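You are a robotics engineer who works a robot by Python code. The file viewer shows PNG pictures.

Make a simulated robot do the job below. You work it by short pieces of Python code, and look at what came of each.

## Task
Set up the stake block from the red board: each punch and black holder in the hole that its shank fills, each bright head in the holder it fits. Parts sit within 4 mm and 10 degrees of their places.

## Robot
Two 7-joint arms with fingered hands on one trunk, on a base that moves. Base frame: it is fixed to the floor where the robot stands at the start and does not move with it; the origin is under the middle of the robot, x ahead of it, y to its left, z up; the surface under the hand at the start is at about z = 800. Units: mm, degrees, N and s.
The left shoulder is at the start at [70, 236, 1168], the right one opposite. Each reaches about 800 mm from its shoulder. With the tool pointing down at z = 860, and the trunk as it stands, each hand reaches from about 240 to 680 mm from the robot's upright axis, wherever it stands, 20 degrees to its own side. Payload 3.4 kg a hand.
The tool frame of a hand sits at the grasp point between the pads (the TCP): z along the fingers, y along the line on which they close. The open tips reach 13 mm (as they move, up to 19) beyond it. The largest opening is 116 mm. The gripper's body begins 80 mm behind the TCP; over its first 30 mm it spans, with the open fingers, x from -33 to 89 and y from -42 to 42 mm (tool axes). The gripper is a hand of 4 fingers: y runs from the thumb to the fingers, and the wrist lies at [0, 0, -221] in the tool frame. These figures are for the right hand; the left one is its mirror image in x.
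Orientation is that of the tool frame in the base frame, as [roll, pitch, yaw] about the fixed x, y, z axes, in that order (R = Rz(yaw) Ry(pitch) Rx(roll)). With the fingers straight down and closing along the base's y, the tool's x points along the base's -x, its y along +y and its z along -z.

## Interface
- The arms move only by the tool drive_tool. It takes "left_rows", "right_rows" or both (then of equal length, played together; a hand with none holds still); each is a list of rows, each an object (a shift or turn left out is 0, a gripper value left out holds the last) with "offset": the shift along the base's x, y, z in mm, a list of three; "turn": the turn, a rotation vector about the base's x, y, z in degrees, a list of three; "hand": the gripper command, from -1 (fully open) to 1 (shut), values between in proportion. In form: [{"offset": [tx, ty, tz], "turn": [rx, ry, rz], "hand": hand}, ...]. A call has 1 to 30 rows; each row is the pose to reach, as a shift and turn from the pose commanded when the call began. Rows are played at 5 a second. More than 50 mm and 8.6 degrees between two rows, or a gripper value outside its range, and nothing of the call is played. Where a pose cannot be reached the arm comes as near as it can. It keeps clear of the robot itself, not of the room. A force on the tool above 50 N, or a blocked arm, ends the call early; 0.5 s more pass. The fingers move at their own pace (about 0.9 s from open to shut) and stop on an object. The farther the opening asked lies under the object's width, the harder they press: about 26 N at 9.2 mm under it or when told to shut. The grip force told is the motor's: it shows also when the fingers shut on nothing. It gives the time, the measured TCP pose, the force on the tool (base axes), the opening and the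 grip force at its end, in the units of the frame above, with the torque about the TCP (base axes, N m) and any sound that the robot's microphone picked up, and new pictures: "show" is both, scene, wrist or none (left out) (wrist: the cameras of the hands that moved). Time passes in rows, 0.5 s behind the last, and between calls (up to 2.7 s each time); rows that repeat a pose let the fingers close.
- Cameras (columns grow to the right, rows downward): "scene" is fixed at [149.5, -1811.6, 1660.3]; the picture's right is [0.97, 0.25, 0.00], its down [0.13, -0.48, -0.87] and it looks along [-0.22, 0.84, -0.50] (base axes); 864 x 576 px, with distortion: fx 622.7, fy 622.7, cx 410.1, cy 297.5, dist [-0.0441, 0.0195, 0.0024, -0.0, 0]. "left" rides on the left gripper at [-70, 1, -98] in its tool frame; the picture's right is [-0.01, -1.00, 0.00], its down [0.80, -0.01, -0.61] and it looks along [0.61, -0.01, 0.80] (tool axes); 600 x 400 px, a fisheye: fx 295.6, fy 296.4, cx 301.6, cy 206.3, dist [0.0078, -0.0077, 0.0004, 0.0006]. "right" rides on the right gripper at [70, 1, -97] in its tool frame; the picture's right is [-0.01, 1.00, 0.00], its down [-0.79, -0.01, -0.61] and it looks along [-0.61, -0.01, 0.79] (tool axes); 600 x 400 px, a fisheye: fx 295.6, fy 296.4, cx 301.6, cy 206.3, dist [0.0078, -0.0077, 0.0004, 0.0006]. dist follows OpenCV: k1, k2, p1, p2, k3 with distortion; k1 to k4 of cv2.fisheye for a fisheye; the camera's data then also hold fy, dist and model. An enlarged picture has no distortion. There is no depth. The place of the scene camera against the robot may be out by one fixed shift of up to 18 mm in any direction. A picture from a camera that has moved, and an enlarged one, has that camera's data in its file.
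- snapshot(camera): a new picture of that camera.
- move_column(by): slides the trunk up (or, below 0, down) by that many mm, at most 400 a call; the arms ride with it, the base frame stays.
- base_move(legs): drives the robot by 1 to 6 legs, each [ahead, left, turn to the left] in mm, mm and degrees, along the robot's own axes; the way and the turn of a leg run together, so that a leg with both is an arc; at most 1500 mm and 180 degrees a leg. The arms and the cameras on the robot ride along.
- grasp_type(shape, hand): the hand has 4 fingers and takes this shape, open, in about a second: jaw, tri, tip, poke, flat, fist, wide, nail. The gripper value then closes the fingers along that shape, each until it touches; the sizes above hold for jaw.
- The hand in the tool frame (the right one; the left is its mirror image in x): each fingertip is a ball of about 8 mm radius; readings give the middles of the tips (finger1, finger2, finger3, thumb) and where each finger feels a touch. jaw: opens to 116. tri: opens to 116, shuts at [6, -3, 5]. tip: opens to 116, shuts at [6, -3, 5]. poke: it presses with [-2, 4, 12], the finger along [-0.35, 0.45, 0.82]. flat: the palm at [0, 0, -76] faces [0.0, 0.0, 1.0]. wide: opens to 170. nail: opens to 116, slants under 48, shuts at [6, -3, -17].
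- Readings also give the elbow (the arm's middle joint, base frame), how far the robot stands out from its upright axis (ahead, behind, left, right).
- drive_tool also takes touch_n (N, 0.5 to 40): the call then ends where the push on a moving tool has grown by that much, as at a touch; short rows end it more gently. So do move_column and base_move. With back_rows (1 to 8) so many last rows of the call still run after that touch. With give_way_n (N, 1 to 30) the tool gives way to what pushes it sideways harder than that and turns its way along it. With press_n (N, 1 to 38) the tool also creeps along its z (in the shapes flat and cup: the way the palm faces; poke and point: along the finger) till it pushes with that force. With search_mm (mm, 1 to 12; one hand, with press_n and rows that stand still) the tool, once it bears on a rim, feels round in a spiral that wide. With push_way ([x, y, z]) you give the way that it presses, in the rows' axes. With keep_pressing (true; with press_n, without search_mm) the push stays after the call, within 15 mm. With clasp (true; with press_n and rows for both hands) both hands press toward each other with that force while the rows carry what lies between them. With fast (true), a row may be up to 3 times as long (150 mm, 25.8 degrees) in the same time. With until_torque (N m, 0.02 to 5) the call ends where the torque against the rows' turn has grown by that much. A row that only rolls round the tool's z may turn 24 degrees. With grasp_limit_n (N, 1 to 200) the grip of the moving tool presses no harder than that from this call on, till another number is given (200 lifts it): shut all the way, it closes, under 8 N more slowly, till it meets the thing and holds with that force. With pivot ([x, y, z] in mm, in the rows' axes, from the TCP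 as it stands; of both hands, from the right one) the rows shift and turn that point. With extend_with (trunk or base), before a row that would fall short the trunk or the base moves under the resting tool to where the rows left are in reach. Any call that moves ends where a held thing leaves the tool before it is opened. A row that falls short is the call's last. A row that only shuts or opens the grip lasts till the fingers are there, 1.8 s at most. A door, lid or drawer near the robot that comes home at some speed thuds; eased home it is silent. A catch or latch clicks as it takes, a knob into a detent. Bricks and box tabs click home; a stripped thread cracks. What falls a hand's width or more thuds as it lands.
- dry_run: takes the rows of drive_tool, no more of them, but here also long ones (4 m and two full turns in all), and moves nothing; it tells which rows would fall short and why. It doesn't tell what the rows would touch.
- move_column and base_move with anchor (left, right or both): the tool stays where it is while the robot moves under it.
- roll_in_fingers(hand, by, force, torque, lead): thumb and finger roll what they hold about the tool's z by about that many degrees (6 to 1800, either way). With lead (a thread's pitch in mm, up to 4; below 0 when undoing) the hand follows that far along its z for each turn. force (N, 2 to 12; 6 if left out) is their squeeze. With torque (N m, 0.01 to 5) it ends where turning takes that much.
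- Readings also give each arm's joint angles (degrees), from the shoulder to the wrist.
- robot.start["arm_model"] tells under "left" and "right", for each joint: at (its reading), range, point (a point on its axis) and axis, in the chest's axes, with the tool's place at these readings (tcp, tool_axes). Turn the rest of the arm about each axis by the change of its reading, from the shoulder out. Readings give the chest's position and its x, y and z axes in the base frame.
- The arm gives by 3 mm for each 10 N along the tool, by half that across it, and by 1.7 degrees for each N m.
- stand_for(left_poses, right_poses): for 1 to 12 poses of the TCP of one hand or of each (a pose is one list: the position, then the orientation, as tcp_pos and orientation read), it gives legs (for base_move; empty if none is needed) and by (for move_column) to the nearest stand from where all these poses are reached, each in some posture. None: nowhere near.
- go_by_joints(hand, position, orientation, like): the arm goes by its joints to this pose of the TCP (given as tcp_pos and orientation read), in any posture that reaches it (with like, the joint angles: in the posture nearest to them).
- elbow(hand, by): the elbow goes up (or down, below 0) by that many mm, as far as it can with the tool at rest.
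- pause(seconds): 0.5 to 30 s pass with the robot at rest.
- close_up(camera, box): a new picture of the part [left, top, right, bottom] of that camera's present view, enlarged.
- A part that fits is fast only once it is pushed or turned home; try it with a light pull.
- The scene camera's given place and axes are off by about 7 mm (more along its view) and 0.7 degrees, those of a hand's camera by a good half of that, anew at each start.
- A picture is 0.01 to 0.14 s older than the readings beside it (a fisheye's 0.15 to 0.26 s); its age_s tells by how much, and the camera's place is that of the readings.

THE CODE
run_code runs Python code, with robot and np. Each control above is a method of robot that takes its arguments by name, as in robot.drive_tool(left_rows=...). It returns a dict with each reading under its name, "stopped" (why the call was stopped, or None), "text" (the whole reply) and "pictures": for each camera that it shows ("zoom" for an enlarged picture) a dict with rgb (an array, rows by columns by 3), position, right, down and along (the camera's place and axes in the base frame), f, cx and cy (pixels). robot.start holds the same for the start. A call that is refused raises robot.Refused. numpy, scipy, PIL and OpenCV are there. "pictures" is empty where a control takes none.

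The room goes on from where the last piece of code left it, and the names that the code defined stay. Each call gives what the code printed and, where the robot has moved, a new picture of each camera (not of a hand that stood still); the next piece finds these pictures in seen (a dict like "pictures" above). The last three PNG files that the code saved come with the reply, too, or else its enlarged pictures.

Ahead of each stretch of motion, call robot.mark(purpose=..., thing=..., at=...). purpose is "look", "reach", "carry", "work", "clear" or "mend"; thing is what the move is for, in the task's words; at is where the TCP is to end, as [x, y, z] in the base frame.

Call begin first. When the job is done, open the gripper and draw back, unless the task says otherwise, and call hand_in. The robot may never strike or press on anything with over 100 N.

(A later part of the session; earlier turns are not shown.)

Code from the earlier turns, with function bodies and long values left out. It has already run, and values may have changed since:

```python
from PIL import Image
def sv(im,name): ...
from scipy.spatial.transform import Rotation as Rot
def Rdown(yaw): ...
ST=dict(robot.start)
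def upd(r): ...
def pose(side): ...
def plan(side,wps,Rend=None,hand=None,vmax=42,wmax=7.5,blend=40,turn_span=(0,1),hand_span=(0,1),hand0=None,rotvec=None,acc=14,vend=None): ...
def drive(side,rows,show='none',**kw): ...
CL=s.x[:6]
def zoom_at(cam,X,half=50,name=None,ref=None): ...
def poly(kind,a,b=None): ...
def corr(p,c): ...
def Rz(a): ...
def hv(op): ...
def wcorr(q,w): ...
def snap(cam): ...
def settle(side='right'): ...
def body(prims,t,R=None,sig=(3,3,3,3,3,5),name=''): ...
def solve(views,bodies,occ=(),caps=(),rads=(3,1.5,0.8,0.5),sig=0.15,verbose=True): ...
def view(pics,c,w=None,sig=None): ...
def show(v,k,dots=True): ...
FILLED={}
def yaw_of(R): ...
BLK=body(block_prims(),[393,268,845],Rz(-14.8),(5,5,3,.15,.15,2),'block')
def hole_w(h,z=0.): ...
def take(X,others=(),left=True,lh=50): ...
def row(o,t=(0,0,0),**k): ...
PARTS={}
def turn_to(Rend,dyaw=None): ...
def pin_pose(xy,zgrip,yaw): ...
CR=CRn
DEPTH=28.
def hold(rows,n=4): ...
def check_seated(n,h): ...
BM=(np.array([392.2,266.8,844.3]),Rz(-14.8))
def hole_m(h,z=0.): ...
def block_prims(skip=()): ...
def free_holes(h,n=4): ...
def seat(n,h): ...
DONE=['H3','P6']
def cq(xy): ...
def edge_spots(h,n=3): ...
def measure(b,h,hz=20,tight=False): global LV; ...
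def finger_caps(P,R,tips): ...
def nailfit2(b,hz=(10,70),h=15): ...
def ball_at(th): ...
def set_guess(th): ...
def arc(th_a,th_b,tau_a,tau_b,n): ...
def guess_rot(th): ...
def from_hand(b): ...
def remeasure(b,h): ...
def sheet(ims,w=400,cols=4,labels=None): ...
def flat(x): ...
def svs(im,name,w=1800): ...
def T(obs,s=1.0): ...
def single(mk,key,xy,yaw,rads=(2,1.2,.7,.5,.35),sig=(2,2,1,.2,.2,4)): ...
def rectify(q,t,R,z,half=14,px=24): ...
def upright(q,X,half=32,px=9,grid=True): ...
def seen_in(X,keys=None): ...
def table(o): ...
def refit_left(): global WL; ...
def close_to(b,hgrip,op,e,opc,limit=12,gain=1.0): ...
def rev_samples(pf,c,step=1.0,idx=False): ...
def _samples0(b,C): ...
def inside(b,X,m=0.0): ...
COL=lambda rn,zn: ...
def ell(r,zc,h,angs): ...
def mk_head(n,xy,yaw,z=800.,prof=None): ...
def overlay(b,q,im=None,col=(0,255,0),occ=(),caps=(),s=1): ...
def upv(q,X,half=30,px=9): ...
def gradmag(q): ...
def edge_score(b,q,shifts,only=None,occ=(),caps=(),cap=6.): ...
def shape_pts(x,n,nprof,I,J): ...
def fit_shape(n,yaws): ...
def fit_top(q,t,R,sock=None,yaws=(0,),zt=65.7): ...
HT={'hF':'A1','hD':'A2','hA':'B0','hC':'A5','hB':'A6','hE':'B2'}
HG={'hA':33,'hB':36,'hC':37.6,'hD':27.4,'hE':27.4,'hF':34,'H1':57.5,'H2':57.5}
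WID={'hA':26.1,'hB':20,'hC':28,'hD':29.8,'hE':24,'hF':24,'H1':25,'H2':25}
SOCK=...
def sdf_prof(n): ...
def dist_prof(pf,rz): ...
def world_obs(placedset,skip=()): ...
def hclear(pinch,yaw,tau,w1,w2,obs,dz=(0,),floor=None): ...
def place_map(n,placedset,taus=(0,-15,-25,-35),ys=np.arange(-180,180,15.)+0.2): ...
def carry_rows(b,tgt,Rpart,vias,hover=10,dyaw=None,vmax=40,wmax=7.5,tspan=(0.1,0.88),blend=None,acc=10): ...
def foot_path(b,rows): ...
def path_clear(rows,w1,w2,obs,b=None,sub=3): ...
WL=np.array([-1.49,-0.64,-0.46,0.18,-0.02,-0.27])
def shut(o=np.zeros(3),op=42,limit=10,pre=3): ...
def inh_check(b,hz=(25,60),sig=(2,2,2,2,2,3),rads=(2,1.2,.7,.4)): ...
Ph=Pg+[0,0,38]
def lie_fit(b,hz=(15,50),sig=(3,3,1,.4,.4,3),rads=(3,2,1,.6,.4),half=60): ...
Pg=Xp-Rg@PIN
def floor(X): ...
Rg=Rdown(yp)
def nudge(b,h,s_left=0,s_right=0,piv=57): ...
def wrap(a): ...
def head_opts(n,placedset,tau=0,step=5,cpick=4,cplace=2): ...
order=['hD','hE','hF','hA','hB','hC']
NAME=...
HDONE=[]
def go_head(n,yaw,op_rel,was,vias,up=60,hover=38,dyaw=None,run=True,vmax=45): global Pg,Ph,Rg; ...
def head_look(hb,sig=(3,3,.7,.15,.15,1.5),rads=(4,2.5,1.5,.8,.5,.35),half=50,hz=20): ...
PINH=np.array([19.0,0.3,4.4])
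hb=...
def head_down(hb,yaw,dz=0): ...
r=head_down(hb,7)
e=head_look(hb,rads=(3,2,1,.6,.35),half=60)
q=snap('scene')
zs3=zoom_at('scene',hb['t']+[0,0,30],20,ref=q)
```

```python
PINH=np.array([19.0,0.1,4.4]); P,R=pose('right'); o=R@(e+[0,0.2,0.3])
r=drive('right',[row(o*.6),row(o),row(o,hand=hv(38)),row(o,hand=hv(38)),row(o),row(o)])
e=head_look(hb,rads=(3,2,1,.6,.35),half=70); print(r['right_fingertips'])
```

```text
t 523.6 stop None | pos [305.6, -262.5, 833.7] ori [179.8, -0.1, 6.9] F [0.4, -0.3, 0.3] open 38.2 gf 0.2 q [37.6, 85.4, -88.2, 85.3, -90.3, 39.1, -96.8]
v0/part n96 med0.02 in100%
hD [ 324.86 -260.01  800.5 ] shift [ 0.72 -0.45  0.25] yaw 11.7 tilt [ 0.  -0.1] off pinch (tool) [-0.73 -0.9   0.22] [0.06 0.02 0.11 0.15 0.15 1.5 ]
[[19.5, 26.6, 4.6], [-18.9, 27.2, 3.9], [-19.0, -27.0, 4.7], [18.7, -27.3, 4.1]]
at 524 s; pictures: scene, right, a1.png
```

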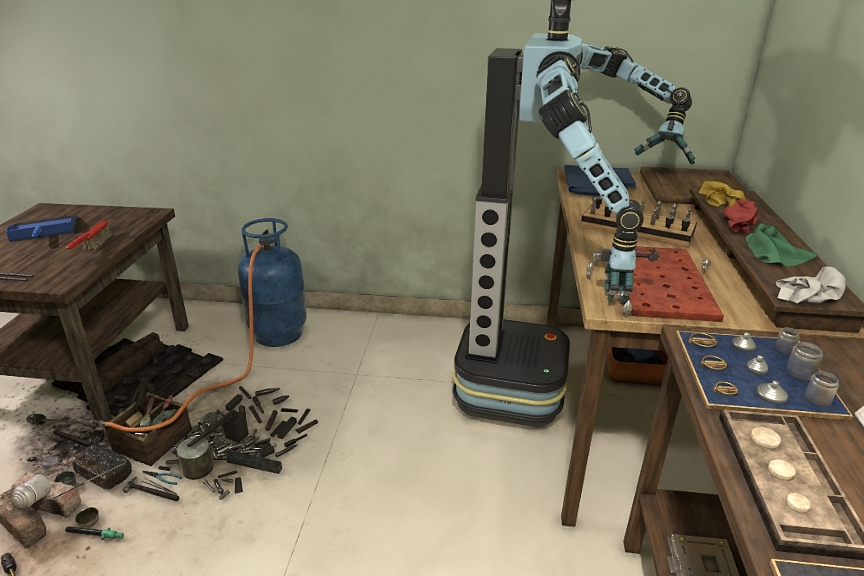

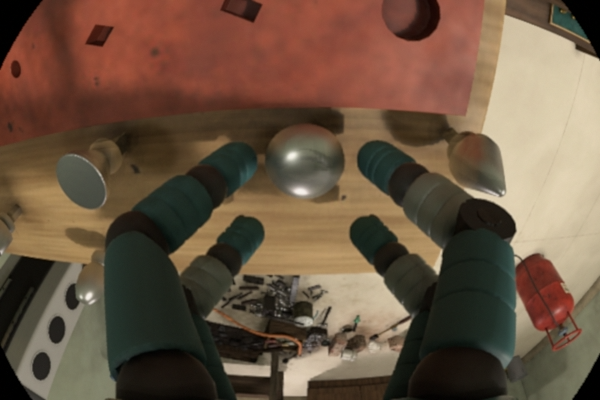

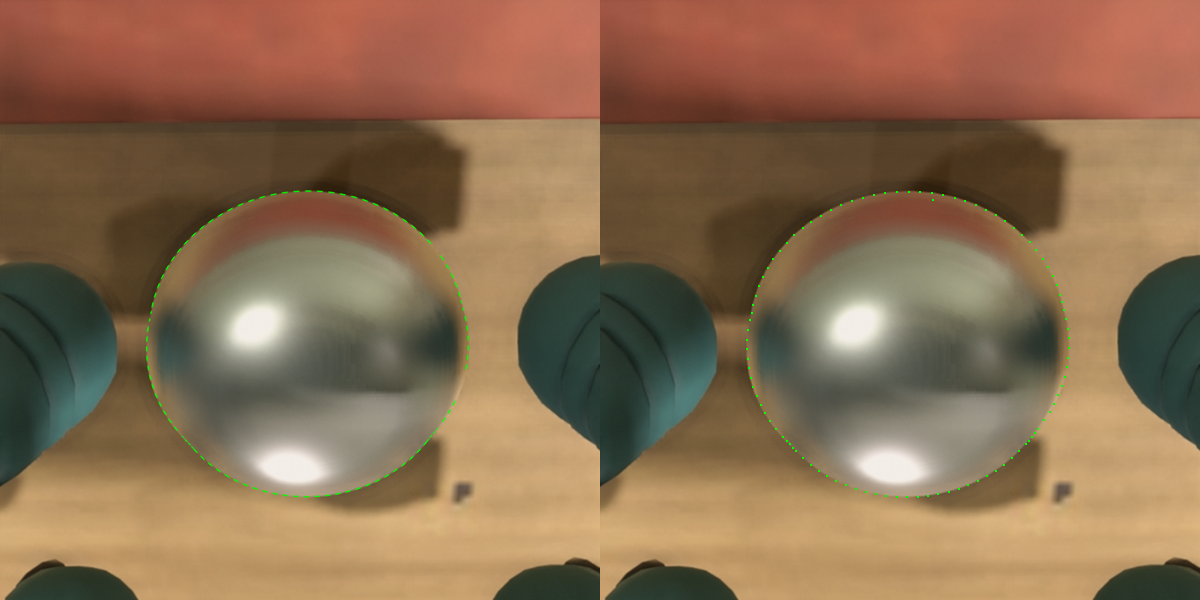

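```python
def head_shut(hb,e,op,limit=7,gain=0.8):
    P,R=pose('right'); o=R@e*gain if np.linalg.norm(e)>0.5 else np.zeros(3)
    rows=([row(o)]*2 if np.linalg.norm(o)>0 else [])+[row(o,hand=1)]*4
    r=drive('right',rows,grasp_limit_n=limit)
    for k in range(4):
        if r['right_gripper_force']>0.8*limit and r.get('right_touch'): break
        r=drive('right',[row([0,0,0],hand=1)]*3,grasp_limit_n=limit)
    print('tips',r['right_fingertips'],'touch',r.get('right_touch'))
    e=head_look(hb,sig=(2,2,1.5,.5,.5,.7),rads=(2,1,.6,.35),half=70); P,R=pose('right'); hb['inh']=(R.T@(hb['t']-P),R.T@hb['R']); return e
e=head_shut(hb,e,38)
q=snap('scene'); zs3=zoom_at('scene',hb['t']+[0,0,25],16,ref=q); sv(zs3['rgb'],'a2.png')
```

```text
t 525.9 stop None | pos [304.8, -261.0, 832.4] ori [179.8, -0.1, 6.9] F [1.1, -0.4, 0.3] open 22.0 gf 0.0 q [37.4, 85.6, -88.3, 85.6, -90.5, 38.8, -96.6]
t 527.2 stop None | pos [304.8, -261.1, 832.2] ori [179.8, -0.1, 6.9] F [0.3, 1.3, -0.4] open 16.7 gf 7.0 q [37.4, 85.5, -88.3, 85.6, -90.5, 38.8, -96.6]
tips [[18.5, 20.3, 4.6], [-18.6, 7.8, 4.0], [-19.2, -4.0, 3.8], [19.6, -20.1, 3.4]] touch [[19.9, 15.6, 3.6], None, None, [18.5, -14.1, 3.6]]
v0/part n69 med0.02 in100%
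hD [ 324.73 -260.11  800.46] shift [-0.13 -0.11 -0.03] yaw 11.8 tilt [ 0.1 -0.4] off pinch (tool) [ 0.58  0.04 -0.16] [0.09 0.04 0.16 0.42 0.43 0.7 ]
at 527 s; pictures: scene, right, a1.png, a2.png
```

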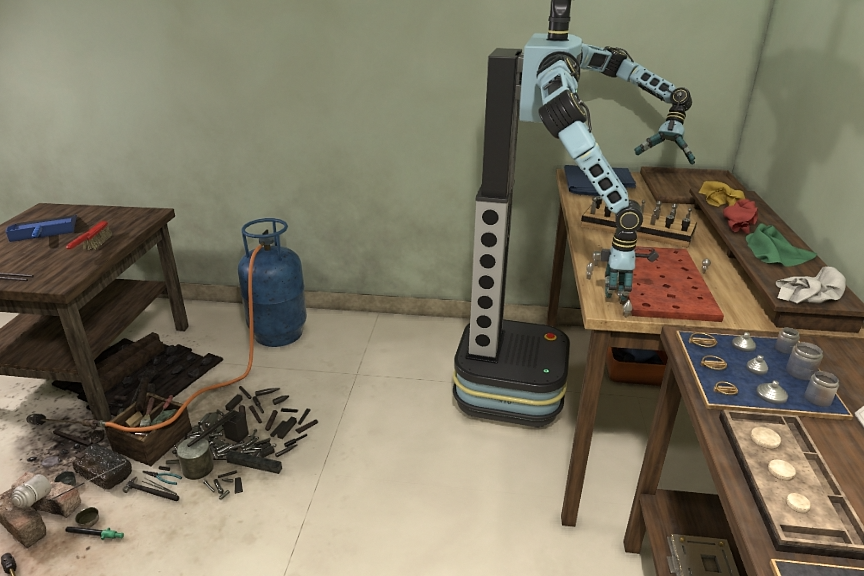

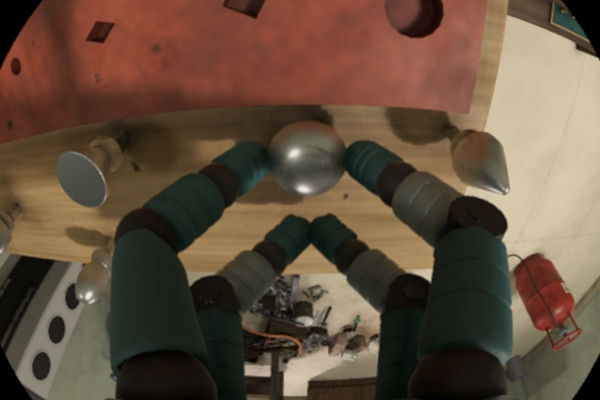

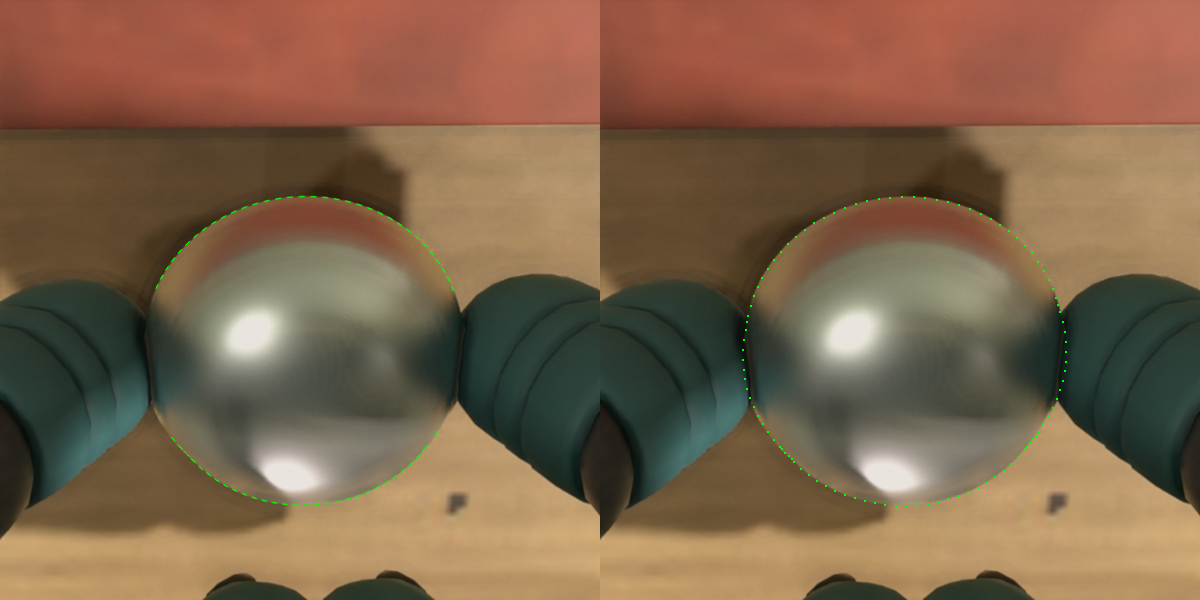

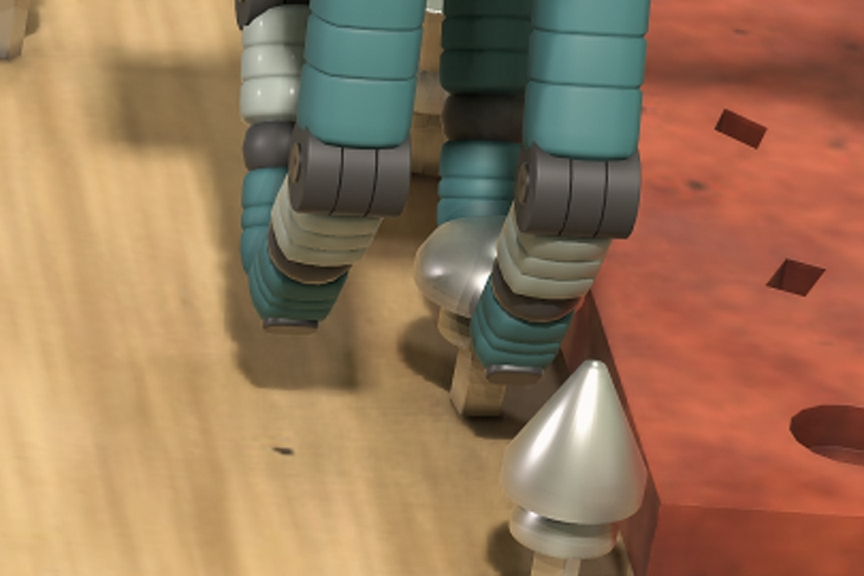

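```python
def head_test(hb,yplace):
    robot.mark(purpose='carry',thing=NAME[hb['id']],at=[float(x) for x in pin_pose(hole_m(HT[hb['id']]),866.7+HG[hb['id']],yplace)[0]])
    r=drive('right',[row([0,0,z]) for z in (0.8,2,3.2,4,4,4)]); print(r['right_fingertips'],r.get('right_touch'))
    from_hand(hb); e=head_look(hb,sig=(2,2,1.5,.5,.5,.7),rads=(1.5,1,.6,.35),half=70); P,R=pose('right'); hb['inh']=(R.T@(hb['t']-P),R.T@hb['R'])
head_test(hb,-20)
def head_target(hb,ynear):
    h=HT[hb['id']]; s=SOCK[h][2]; P,R=pose('right'); rel=yaw_of(R)-yaw_of(hb['R']); y0=yaw_of(BM[1])+SOCK[h][1]
    py=ynear-rel if s==0 else y0+s*np.round(wrap(ynear-rel-y0)/s)
    return hole_m(h,38.4),Rz(py),wrap(py+rel)
t_,Rpart,yh=head_target(hb,-20); print(t_,yh)
rows=carry_rows(hb,t_,Rpart,[hb['t']+[0,0,32],[385,-170,845],[385,60,850],[345,190,905],np.r_[t_[:2],903]],hover=9,vmax=26,wmax=6,acc=5,tspan=(0.08,0.8),blend=[14,50,70,50,15])
pc=path_clear(rows,21,6.5,world_obs(['H1','H2']+HDONE,skip=['hD']),hb); print(len(rows),pc,foot_path(hb,rows).round(0).tolist()); print(robot.dry_run(right_rows=rows[:30])['text'][:100])
```

```text
t 528.5 stop None | pos [306.1, -261.3, 835.2] ori [179.8, -0.1, 6.9] F [0.7, 0.5, -0.6] open 16.3 gf 6.4 q [37.6, 86.2, -88.1, 86.4, -90.7, 39.3, -96.3]
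[[18.5, 20.3, 4.6], [-18.6, 7.8, 4.0], [-19.2, -4.0, 3.8], [19.6, -20.1, 3.4]] [[19.6, 15.0, 3.7], None, None, [17.6, -14.7, 3.3]]
v0/part n71 med0.01 in100%
hD [ 324.03 -259.02  805.23] shift [ 0.   -0.05  0.27] yaw 11.8 tilt [ 0.2 -0.5] off pinch (tool) [ 0.58  0.16 -0.42] [0.09 0.04 0.16 0.41 0.43 0.7 ]
[335.93 249.56 882.7 ] -19.508511196111556
27 [[23 27 33 41 34 26 23 24 29 42 59 76 77 79 86 96 99 85 69 59 48 38 36 37 37 32 28]
 [45 46 49 55 46 39 38 42 52 65 79 97 99 99 99 99 99 99 98 79 63 48 30 21 19 13  9]] [[324.0, -259.0, 809.0], [324.0, -259.0, 818.0], [325.0, -258.0, 832.0], [334.0, -244.0, 839.0], [348.0, -225.0, 840.0], [362.0, -204.0, 842.0], [373.0, -181.0, 844.0], [381.0, -157.0, 845.0], [385.0, -131.0, 846.0], [385.0, -106.0, 846.0], [385.0, -80.0, 847.0], [385.0, -55.0, 848.0], [385.0, -29.0, 848.0], [385.0, -3.0, 849.0], [384.0, 22.0, 851.0], [382.0, 47.0, 854.0], [378.0, 72.0, 859.0], [373.0, 96.0, 866.0], [367.0, 119.0, 875.0], [360.0, 142.0, 885.0], [353.0, 165.0, 894.0], [347.0, 189.0, 901.0], [342.0, 211.0, 904.0], [339.0, 230.0, 904.0], [337.0, 243.0, 902.0], [336.0, 249.0, 896.0], [336.0, 250.0, 892.0]]
every row is in reach
right fingertips at the last pose, as now bent (base frame): [[330.0, 230.0, 9
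at 529 s; pictures: scene, right, a1.png
```

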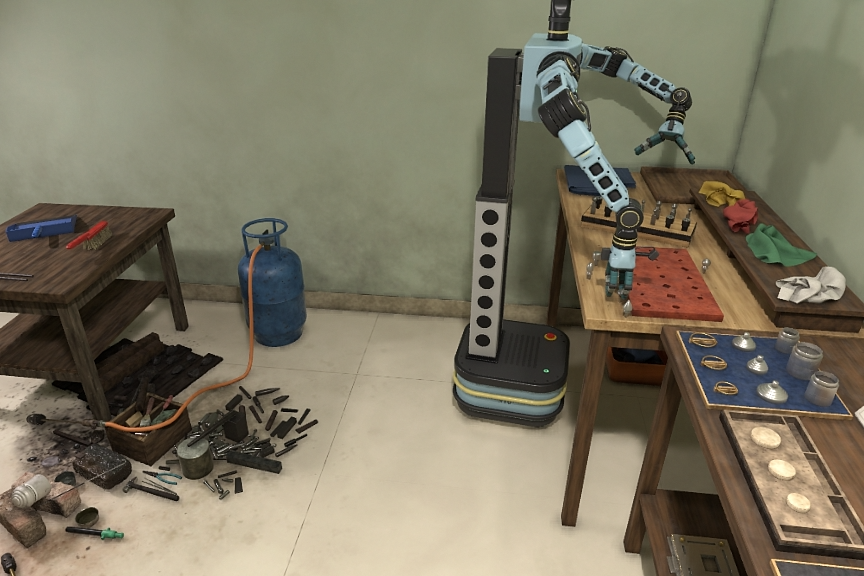

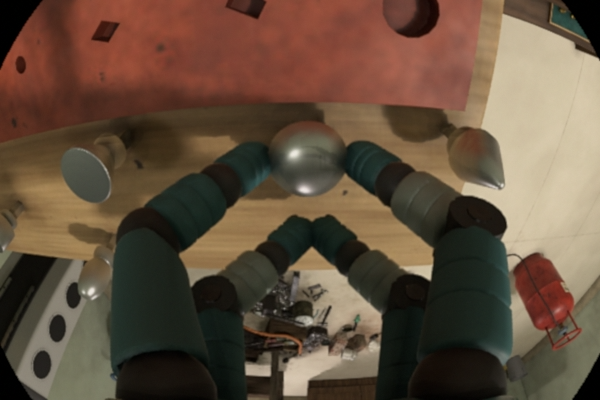

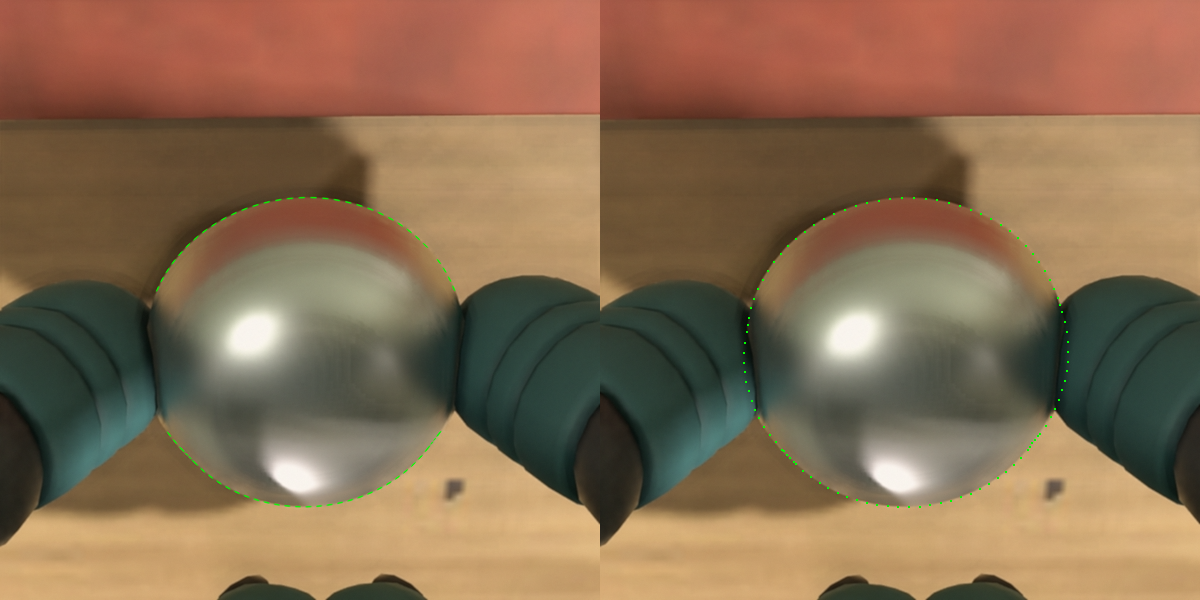

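```python
ZT=66.4
def mk_seat(h):
    n=FILLED[h]; s,y0,sym=SOCK[h]; V_=poly(*s)@Rz(y0)[:2,:2].T
    bb=body([('cyl',24.9,45.7,64.8),('occ',24.9,45.7,ZT),('occ',16,0,45.7),('ring',poly('circ',24.7),ZT-0.15,0),('ring',V_,ZT,1)],hole_w(h,-DEPTH),BLK['R'].copy(),(.4,.4,.3,1.5,1.5,3 if sym else .01),'seat'); bb['piv']=14; bb['id']=n; return bb
SEATS={}
def hreport(hb,st,h):
    top=st['t']+st['R'][:,2]*ZT; e=BLK['R'].T@(hb['t']-top); s=SOCK[h][2]; dy=yaw_of(hb['R'])-yaw_of(st['R'])-SOCK[h][1]; dy=(dy+s/2)%s-s/2 if s else 0
    print('foot-socket (block axes)',e.round(2),'dyaw',round(dy,1),'head tilt',np.degrees((BLK['R'].T@hb['R'])[:2,2]).round(1),'| holder top',(BLK['R'].T@(top-hole_w(h))).round(2),'yaw',round(yaw_of(BLK['R'].T@st['R']),1),'| sd',hb['sd'].round(2),st['sd'].round(2)); return e
def hmeasure(hb,first=True):
    global WL,LV,HS
    h=HT[hb['id']]; from_hand(hb); P,R=pose('right'); caps=finger_caps(P,R,ST['right_fingertips']); hb['zmin']=None
    S=hole_w(h,38.4); fh=free_holes(h); R_,_=take((S+hb['t'])/2+[0,0,6],[hb['t']+[0,0,32]]+[hole_w(k) for k in fh]+edge_spots(h),left=False)
    ql=wcorr(corr(snap('left'),CL),WL); L_=[zoom_at('left',S+[0,0,14],34,ref=ql)]+[zoom_at('left',(hole_w('A%d'%k)+hole_w('B%d'%k))/2,55,ref=ql) for k in(1,3,5)]
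    others=[p for k,p in ((k,PARTS[n]) for k,n in FILLED.items()) if k!=h]+[PARTS[m] for m in HDONE]
    BLK['prims']=block_prims(); BLK['sig']=np.array([4,4,1.5,.15,.15,2]); vR=view(R_,CR); vL=view(L_,CL,WL,(3,3,3,.3,.3,.3))
    solve([vR,vL],[BLK],occ=[hb,PARTS[FILLED[h]]]+others,caps=caps,rads=(4,2.5,1.5,1,0.5),verbose=False); WL=vL['w']
    st=mk_seat(h)
    if h in SEATS: st['R']=BLK['R']@SEATS[h][1]; st['t']=hole_w(h)+BLK['R']@SEATS[h][0]
    vL['sig']=None
    solve([vR,vL],[st],occ=[hb]+others,caps=caps,rads=(2.5,1.5,.8,.5,.35) if h not in SEATS else (1,.6,.35),verbose=False)
    hb['sig']=np.array([1,1,1,1.5,1.5,3 if SOCK[h][2] else .01]); hb['piv']=HG[hb['id']]
    solve([vR,vL],[hb],occ=[st]+others,caps=caps,rads=(1.5,1,.6,.4) if first else (.8,.5,.35),verbose=False)
    vL['sig']=(.5,.5,.5,.02,.02,.02); st['sig']=np.array([.4,.4,.4,.5,.5,2 if SOCK[h][2] else .01]); hb['sig']=np.array([.5,.5,.5,1,1,2 if SOCK[h][2] else .01])
    solve([vR,vL],[st,hb],occ=others,caps=caps,rads=(.4,.3))
    SEATS[h]=(BLK['R'].T@(st['t']-hole_w(h)),BLK['R'].T@st['R']); HS=st; LV=(vR,vL); e=hreport(hb,st,h); hb['inh']=(R.T@(hb['t']-P),R.T@hb['R'])
    print('in hand grip pt',(hb['inh'][0]+hb['inh'][1][:,2]*HG[hb['id']]).round(2),'block',BLK['t'].round(1))
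    big=lambda v,k,f=False:np.array(Image.fromarray(show(v,k)[::-1,::-1] if f else show(v,k)).resize((900,900),Image.LANCZOS))
    sv(np.hstack([big(vR,0),big(vL,0,True)]),'a1.png'); return e
BLK['t'],BLK['R']=BM[0].copy(),BM[1].copy()
r=drive('right',hold(rows)); print(r['right_fingertips'],r.get('right_touch'),r['right_elbow'])
if not r['stopped']: e=hmeasure(hb)
```

```text
t 535.8 stop None | pos [319.5, 256.3, 923.4] ori [179.5, -0.5, -19.5] F [0.5, -0.2, -0.4] open 16.0 gf 6.7 q [49.8, 23.7, -88.1, 112.4, -129.8, 91.0, 17.4]
[[18.5, 20.3, 4.6], [-18.6, 7.8, 4.0], [-19.2, -4.0, 3.8], [19.6, -20.1, 3.4]] [[18.6, 14.6, 4.0], None, None, [18.0, -14.9, 4.1]] [283.0, -44.3, 1161.3]
v0/seat n41 med0.05 in100% | v0/part n68 med0.02 in100% | v1/seat n73 med0.03 in100% | v1/part n83 med0.05 in100%
foot-socket (block axes) [-0.45 -1.19  9.03] dyaw 3.8 head tilt [0.4 0.5] | holder top [ 0.29  0.09 38.35] yaw 0.2 | sd [0.05 0.03 0.1  0.25 0.11 0.65] [0.13 0.11 0.11 0.14 0.14 0.99]
in hand grip pt [19.57  0.26  4.21] block [392.7 267.5 844.8]
at 536 s; pictures: scene, right, a1.png
```

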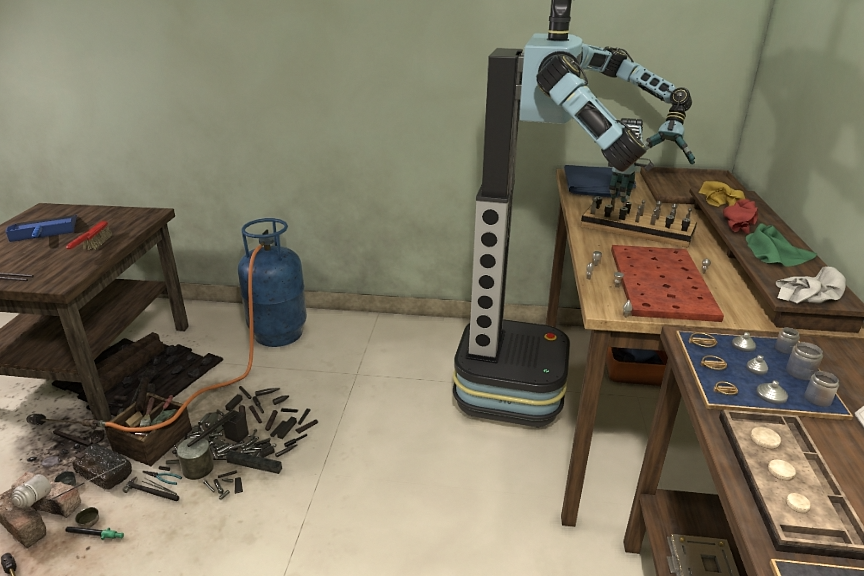

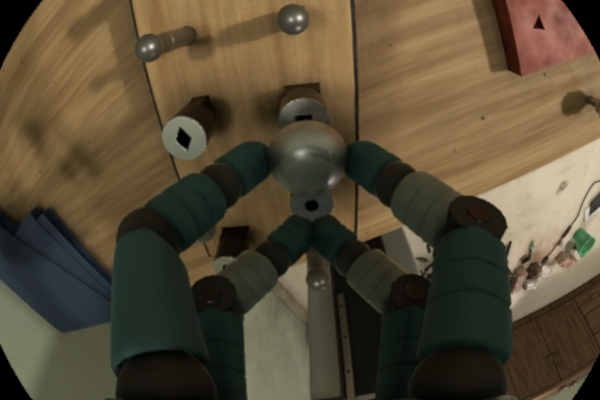

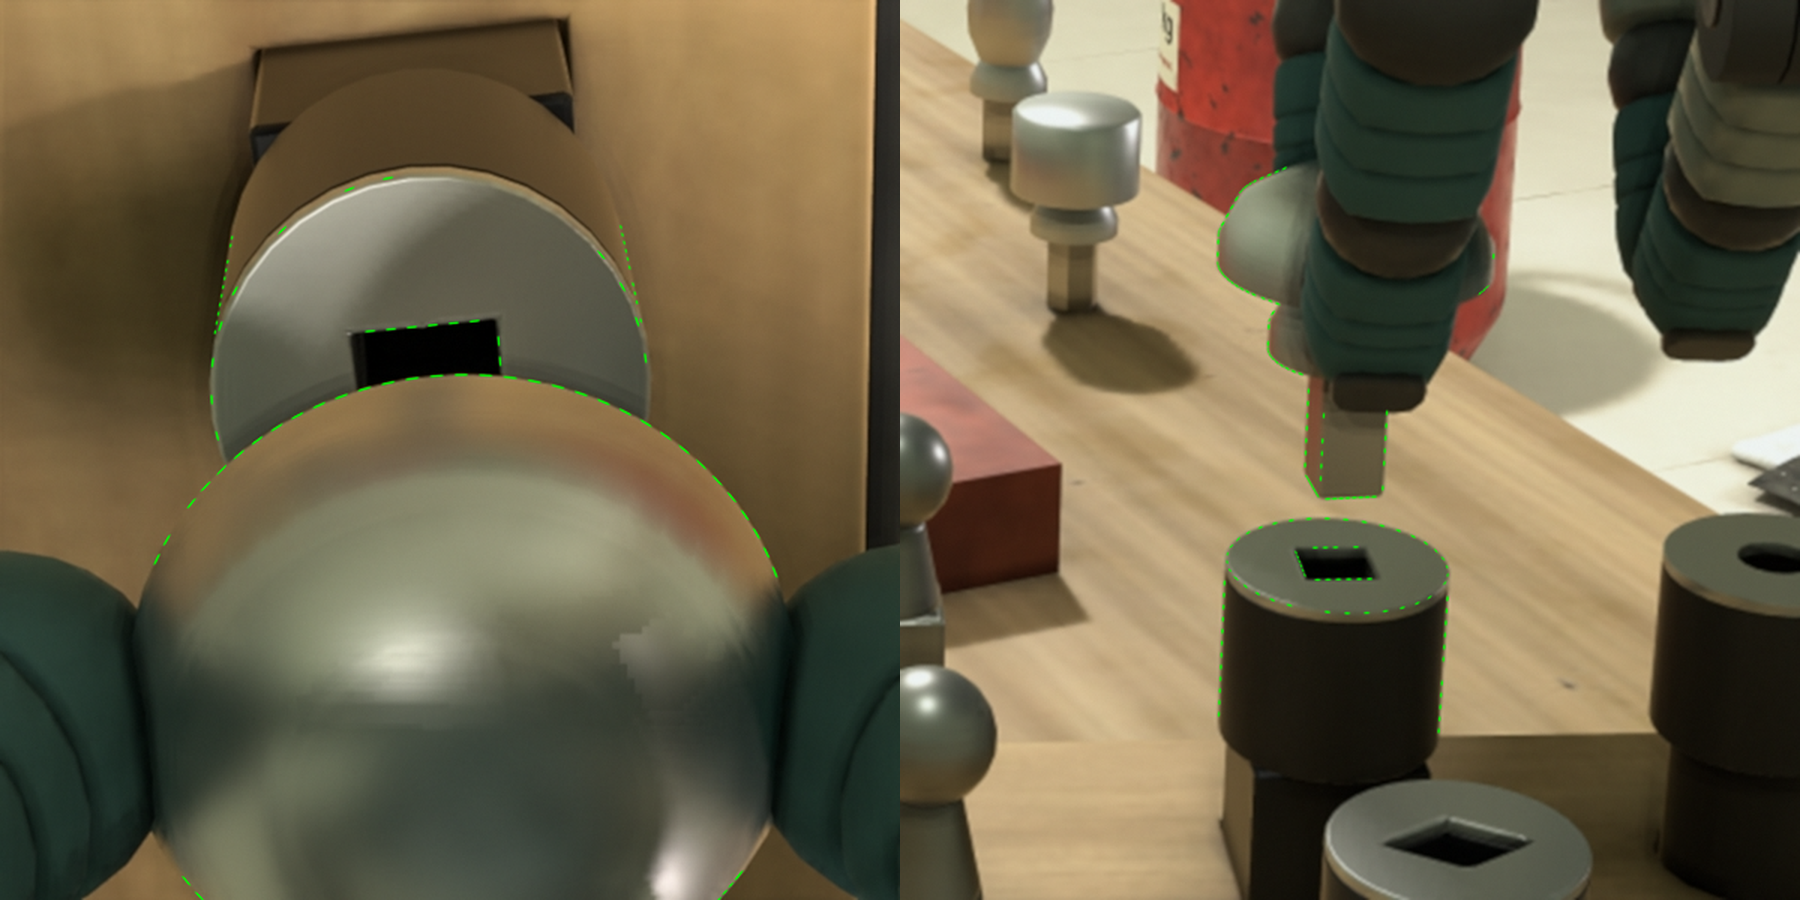

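```python
def hdelta(hb,z):
    h=HT[hb['id']]; st=HS; top=st['t']+st['R'][:,2]*ZT; s=SOCK[h][2]; P,R=pose('right')
    y0=yaw_of(st['R'])+SOCK[h][1]; dy=((yaw_of(hb['R'])-y0)+s/2)%s-s/2 if s else 0
    dR=Rz(-dy if abs(dy)>1 else 0); tl=dR@hb['R'][:,2]
    if np.degrees(np.arccos(min(1,tl[2])))>1.5: dR=Rot.align_vectors([[0,0,1]],[tl])[0].as_matrix()@dR
    return top+[0,0,z]-dR@(hb['t']-P)-P, Rot.from_matrix(dR).as_rotvec(degrees=True)
def happroach(hb,z=3.0):
    settle(); o,t=hdelta(hb,z); print('move',o.round(2),t.round(2)); o1=o.copy(); o1[2]*=0.5; n=max(1,int(np.ceil(np.linalg.norm(t)/3)))
    return drive('right',hold([row(o1*(k+1)/n,t*(k+1)/n) for k in range(n)]+[row(o,t)]))
r=happroach(hb,3.2); e=hmeasure(hb,False)
```

```text
move [ 1.22  2.21 -5.83] [ 0.    0.   -3.77]
t 537.3 stop None | pos [319.7, 258.7, 917.0] ori [179.4, -0.1, -23.5] F [-0.6, 0.2, 0.0] open 16.0 gf 7.0 q [48.9, 23.1, -87.8, 111.0, -130.5, 90.8, 20.6]
v0/seat n34 med0.04 in100% | v0/part n68 med0.01 in100% | v1/seat n60 med0.02 in100% | v1/part n75 med0.04 in100%
foot-socket (block axes) [-0.26 -0.67  3.  ] dyaw 0.8 head tilt [0.4 0.8] | holder top [ 0.5   0.03 38.39] yaw 0.5 | sd [0.05 0.04 0.1  0.25 0.12 0.64] [0.14 0.13 0.11 0.16 0.15 1.32]
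in hand grip pt [19.61  0.25  4.18] block [392.2 267.5 843.8]
at 537 s; pictures: scene, right, a1.png
```

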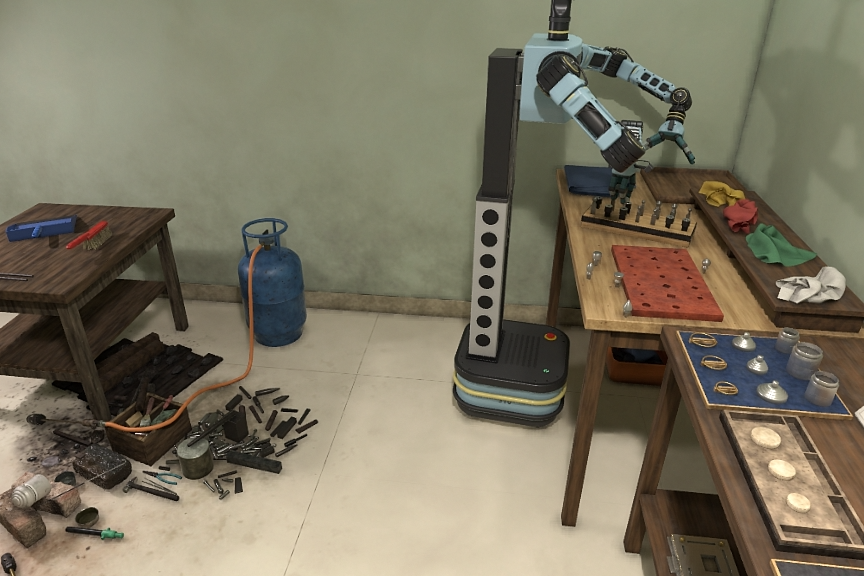

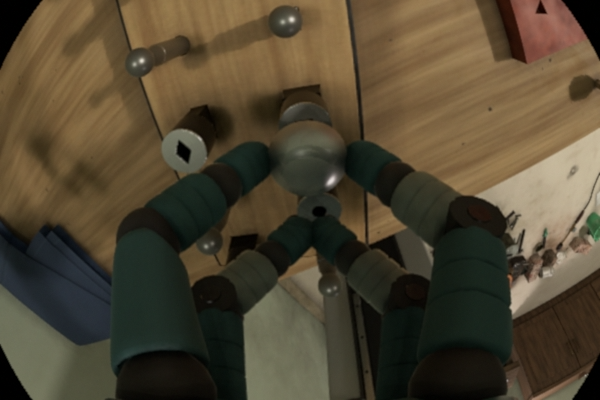

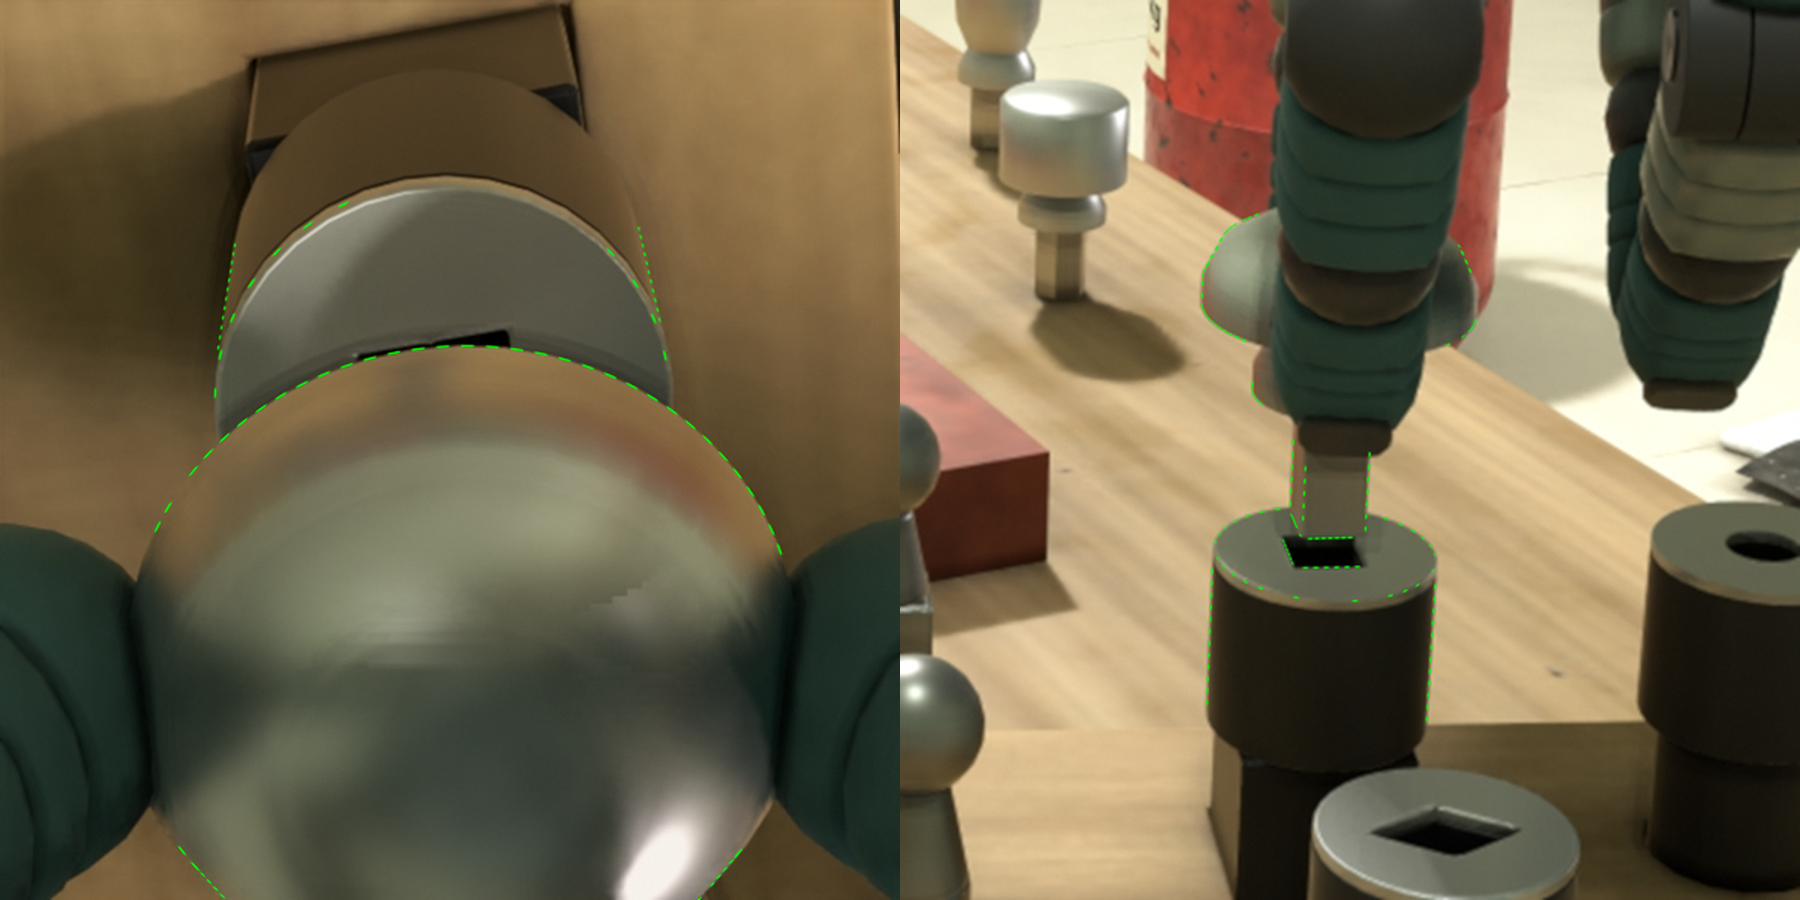

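```python
def hinsert(hb,touch=2.0,gain=1.0,depth=17.2):
    settle(); st=HS; top=st['t']+st['R'][:,2]*ZT; z0=(hb['t']-top)[2]; o=(top-hb['t'])*[1,1,0]*gain
    if np.linalg.norm(o)<0.2: o*=0
    zs=[z for z in (2.3,1.7,1.2) if z<z0+0.3]+[0.6,0,-0.7,-1.5,-2.6,-4.2,-6.5,-9,-11.5,-13.5,-14.8,-15.7,-16.5,-depth]
    r=drive('right',[row(o+[0,0,z-z0]) for z in zs],touch_n=touch); from_hand(hb); d=(hb['t']-top); print('foot vs socket',d.round(1),r.get('right_touch'))
    h=HT[hb['id']]; z1=zoom_at('right',hole_w(h,48),70,ref=corr(settle(),CR)); ql=wcorr(corr(snap('left'),CL),WL); z2=zoom_at('left',hole_w(h,46),34,ref=ql)
    sv(np.hstack([z1['rgb'],z2['rgb'][::-1,::-1]]),'a1.png'); return d
d=hinsert(hb)
```

```text
t 541.0 stop None | pos [320.5, 259.2, 898.5] ori [179.4, -0.2, -23.5] F [0.1, -1.0, 1.4] open 16.0 gf 6.9 q [47.7, 22.4, -89.2, 108.0, -132.1, 88.2, 19.7]
foot vs socket [  1.5  -0.3 -15.7] [[19.8, 15.5, 4.4], None, None, [18.2, -13.8, 3.7]]
at 541 s; pictures: scene, right, a1.png
```

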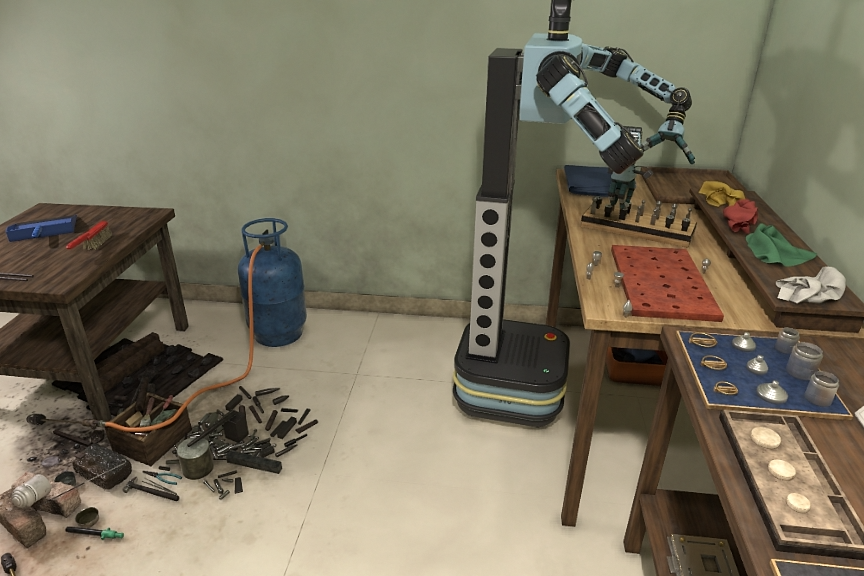

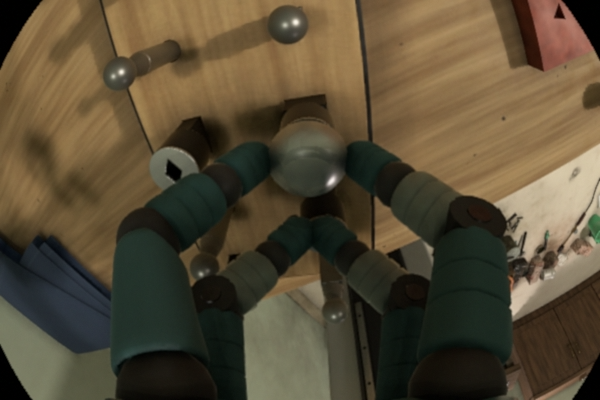

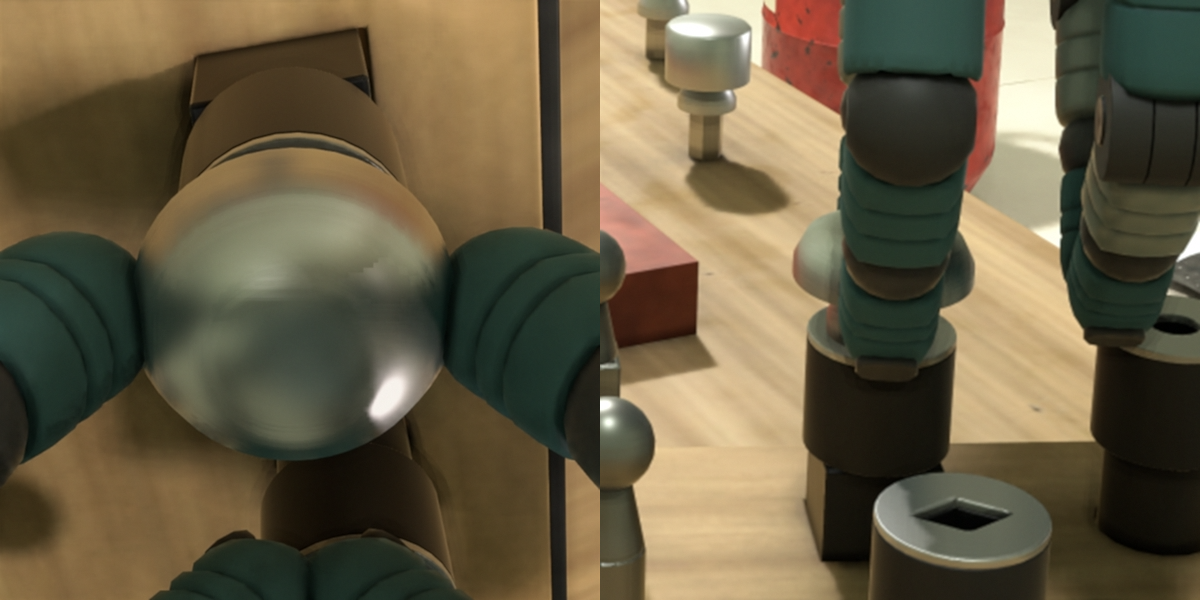

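```python
def head_seat(n):
    h=HT[n]; hb=PARTS[n]; HDONE.append(n) if n not in HDONE else None
    BLK['t'],BLK['R']=BM[0].copy(),BM[1].copy(); hb['t']=hole_m(h,22.4); hb['R']=Rz(yaw_of(hb['R'])); hb['name']='set'; hb['zmin']=16.
def head_check(n):
    h=HT[n]; hb=PARTS[n]; ql=wcorr(corr(snap('left'),CL),WL); z=zoom_at('left',hole_m(h,48),34,ref=ql); v=view([z],CL,WL)
    st=mk_seat(h); st['prims']=st['prims'][:4]; st['sig']=np.array([2,.05,2,.05,1.5,.01]); hb['sig']=np.array([2,.05,2,.05,1.5,.01]); hb['piv']=16
    others=[p for k,p in ((k,PARTS[m]) for k,m in FILLED.items()) if k!=h]+[PARTS[m] for m in HDONE if m!=n]
    t0=hb['t'].copy(); solve([v],[st,hb],occ=others,rads=(3,2,1,.6,.4)); top=st['t']+st['R'][:,2]*ZT
    print(n,'collar over holder top',(BLK['R'].T@(hb['t']+hb['R'][:,2]*16-top)).round(2),'tilt',np.degrees(hb['R'][:2,2]).round(1)); hb['t']=t0; hb['R']=Rz(yaw_of(hb['R'])); return show(v,0)[::-1,::-1]
head_seat('hD')
r=go_head('hE',31,39,NAME['hD'],[[350,120,950]],up=45,hover=42)
if r: hb=PARTS['hE']; hb['t'][2]=800.5; e=head_look(hb); sv(head_check('hD'),'a2.png')
```

```text
18 [ 3  8 21 30 45 79 99 99 97 87 72 68 62 61 45 38 30 24] every row is in reach
right fingertips at the last pose, as 
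t 547.5 stop None | pos [319.1, -340.5, 872.7] ori [-179.9, 0.3, 30.9] F [-0.7, 0.7, 0.4] open 39.2 gf 0.1 q [41.0, 86.2, -85.2, 71.1, -76.3, 47.7, -141.4]
v0/part n79 med0.01 in97%
hE [ 335.03 -330.04  800.94] shift [0.53 0.47 0.44] yaw 98.6 tilt [-0. -0.] off pinch (tool) [ 1.43 -0.97 40.95] [0.06 0.04 0.2  0.15 0.15 1.5 ]
v0/seat n33 med0.05 in100% | v0/set n87 med0.05 in100%
hD collar over holder top [0.43 0.11 0.8 ] tilt [-0.5 -0. ]
at 547 s; pictures: scene, right, a1.png, a2.png
```

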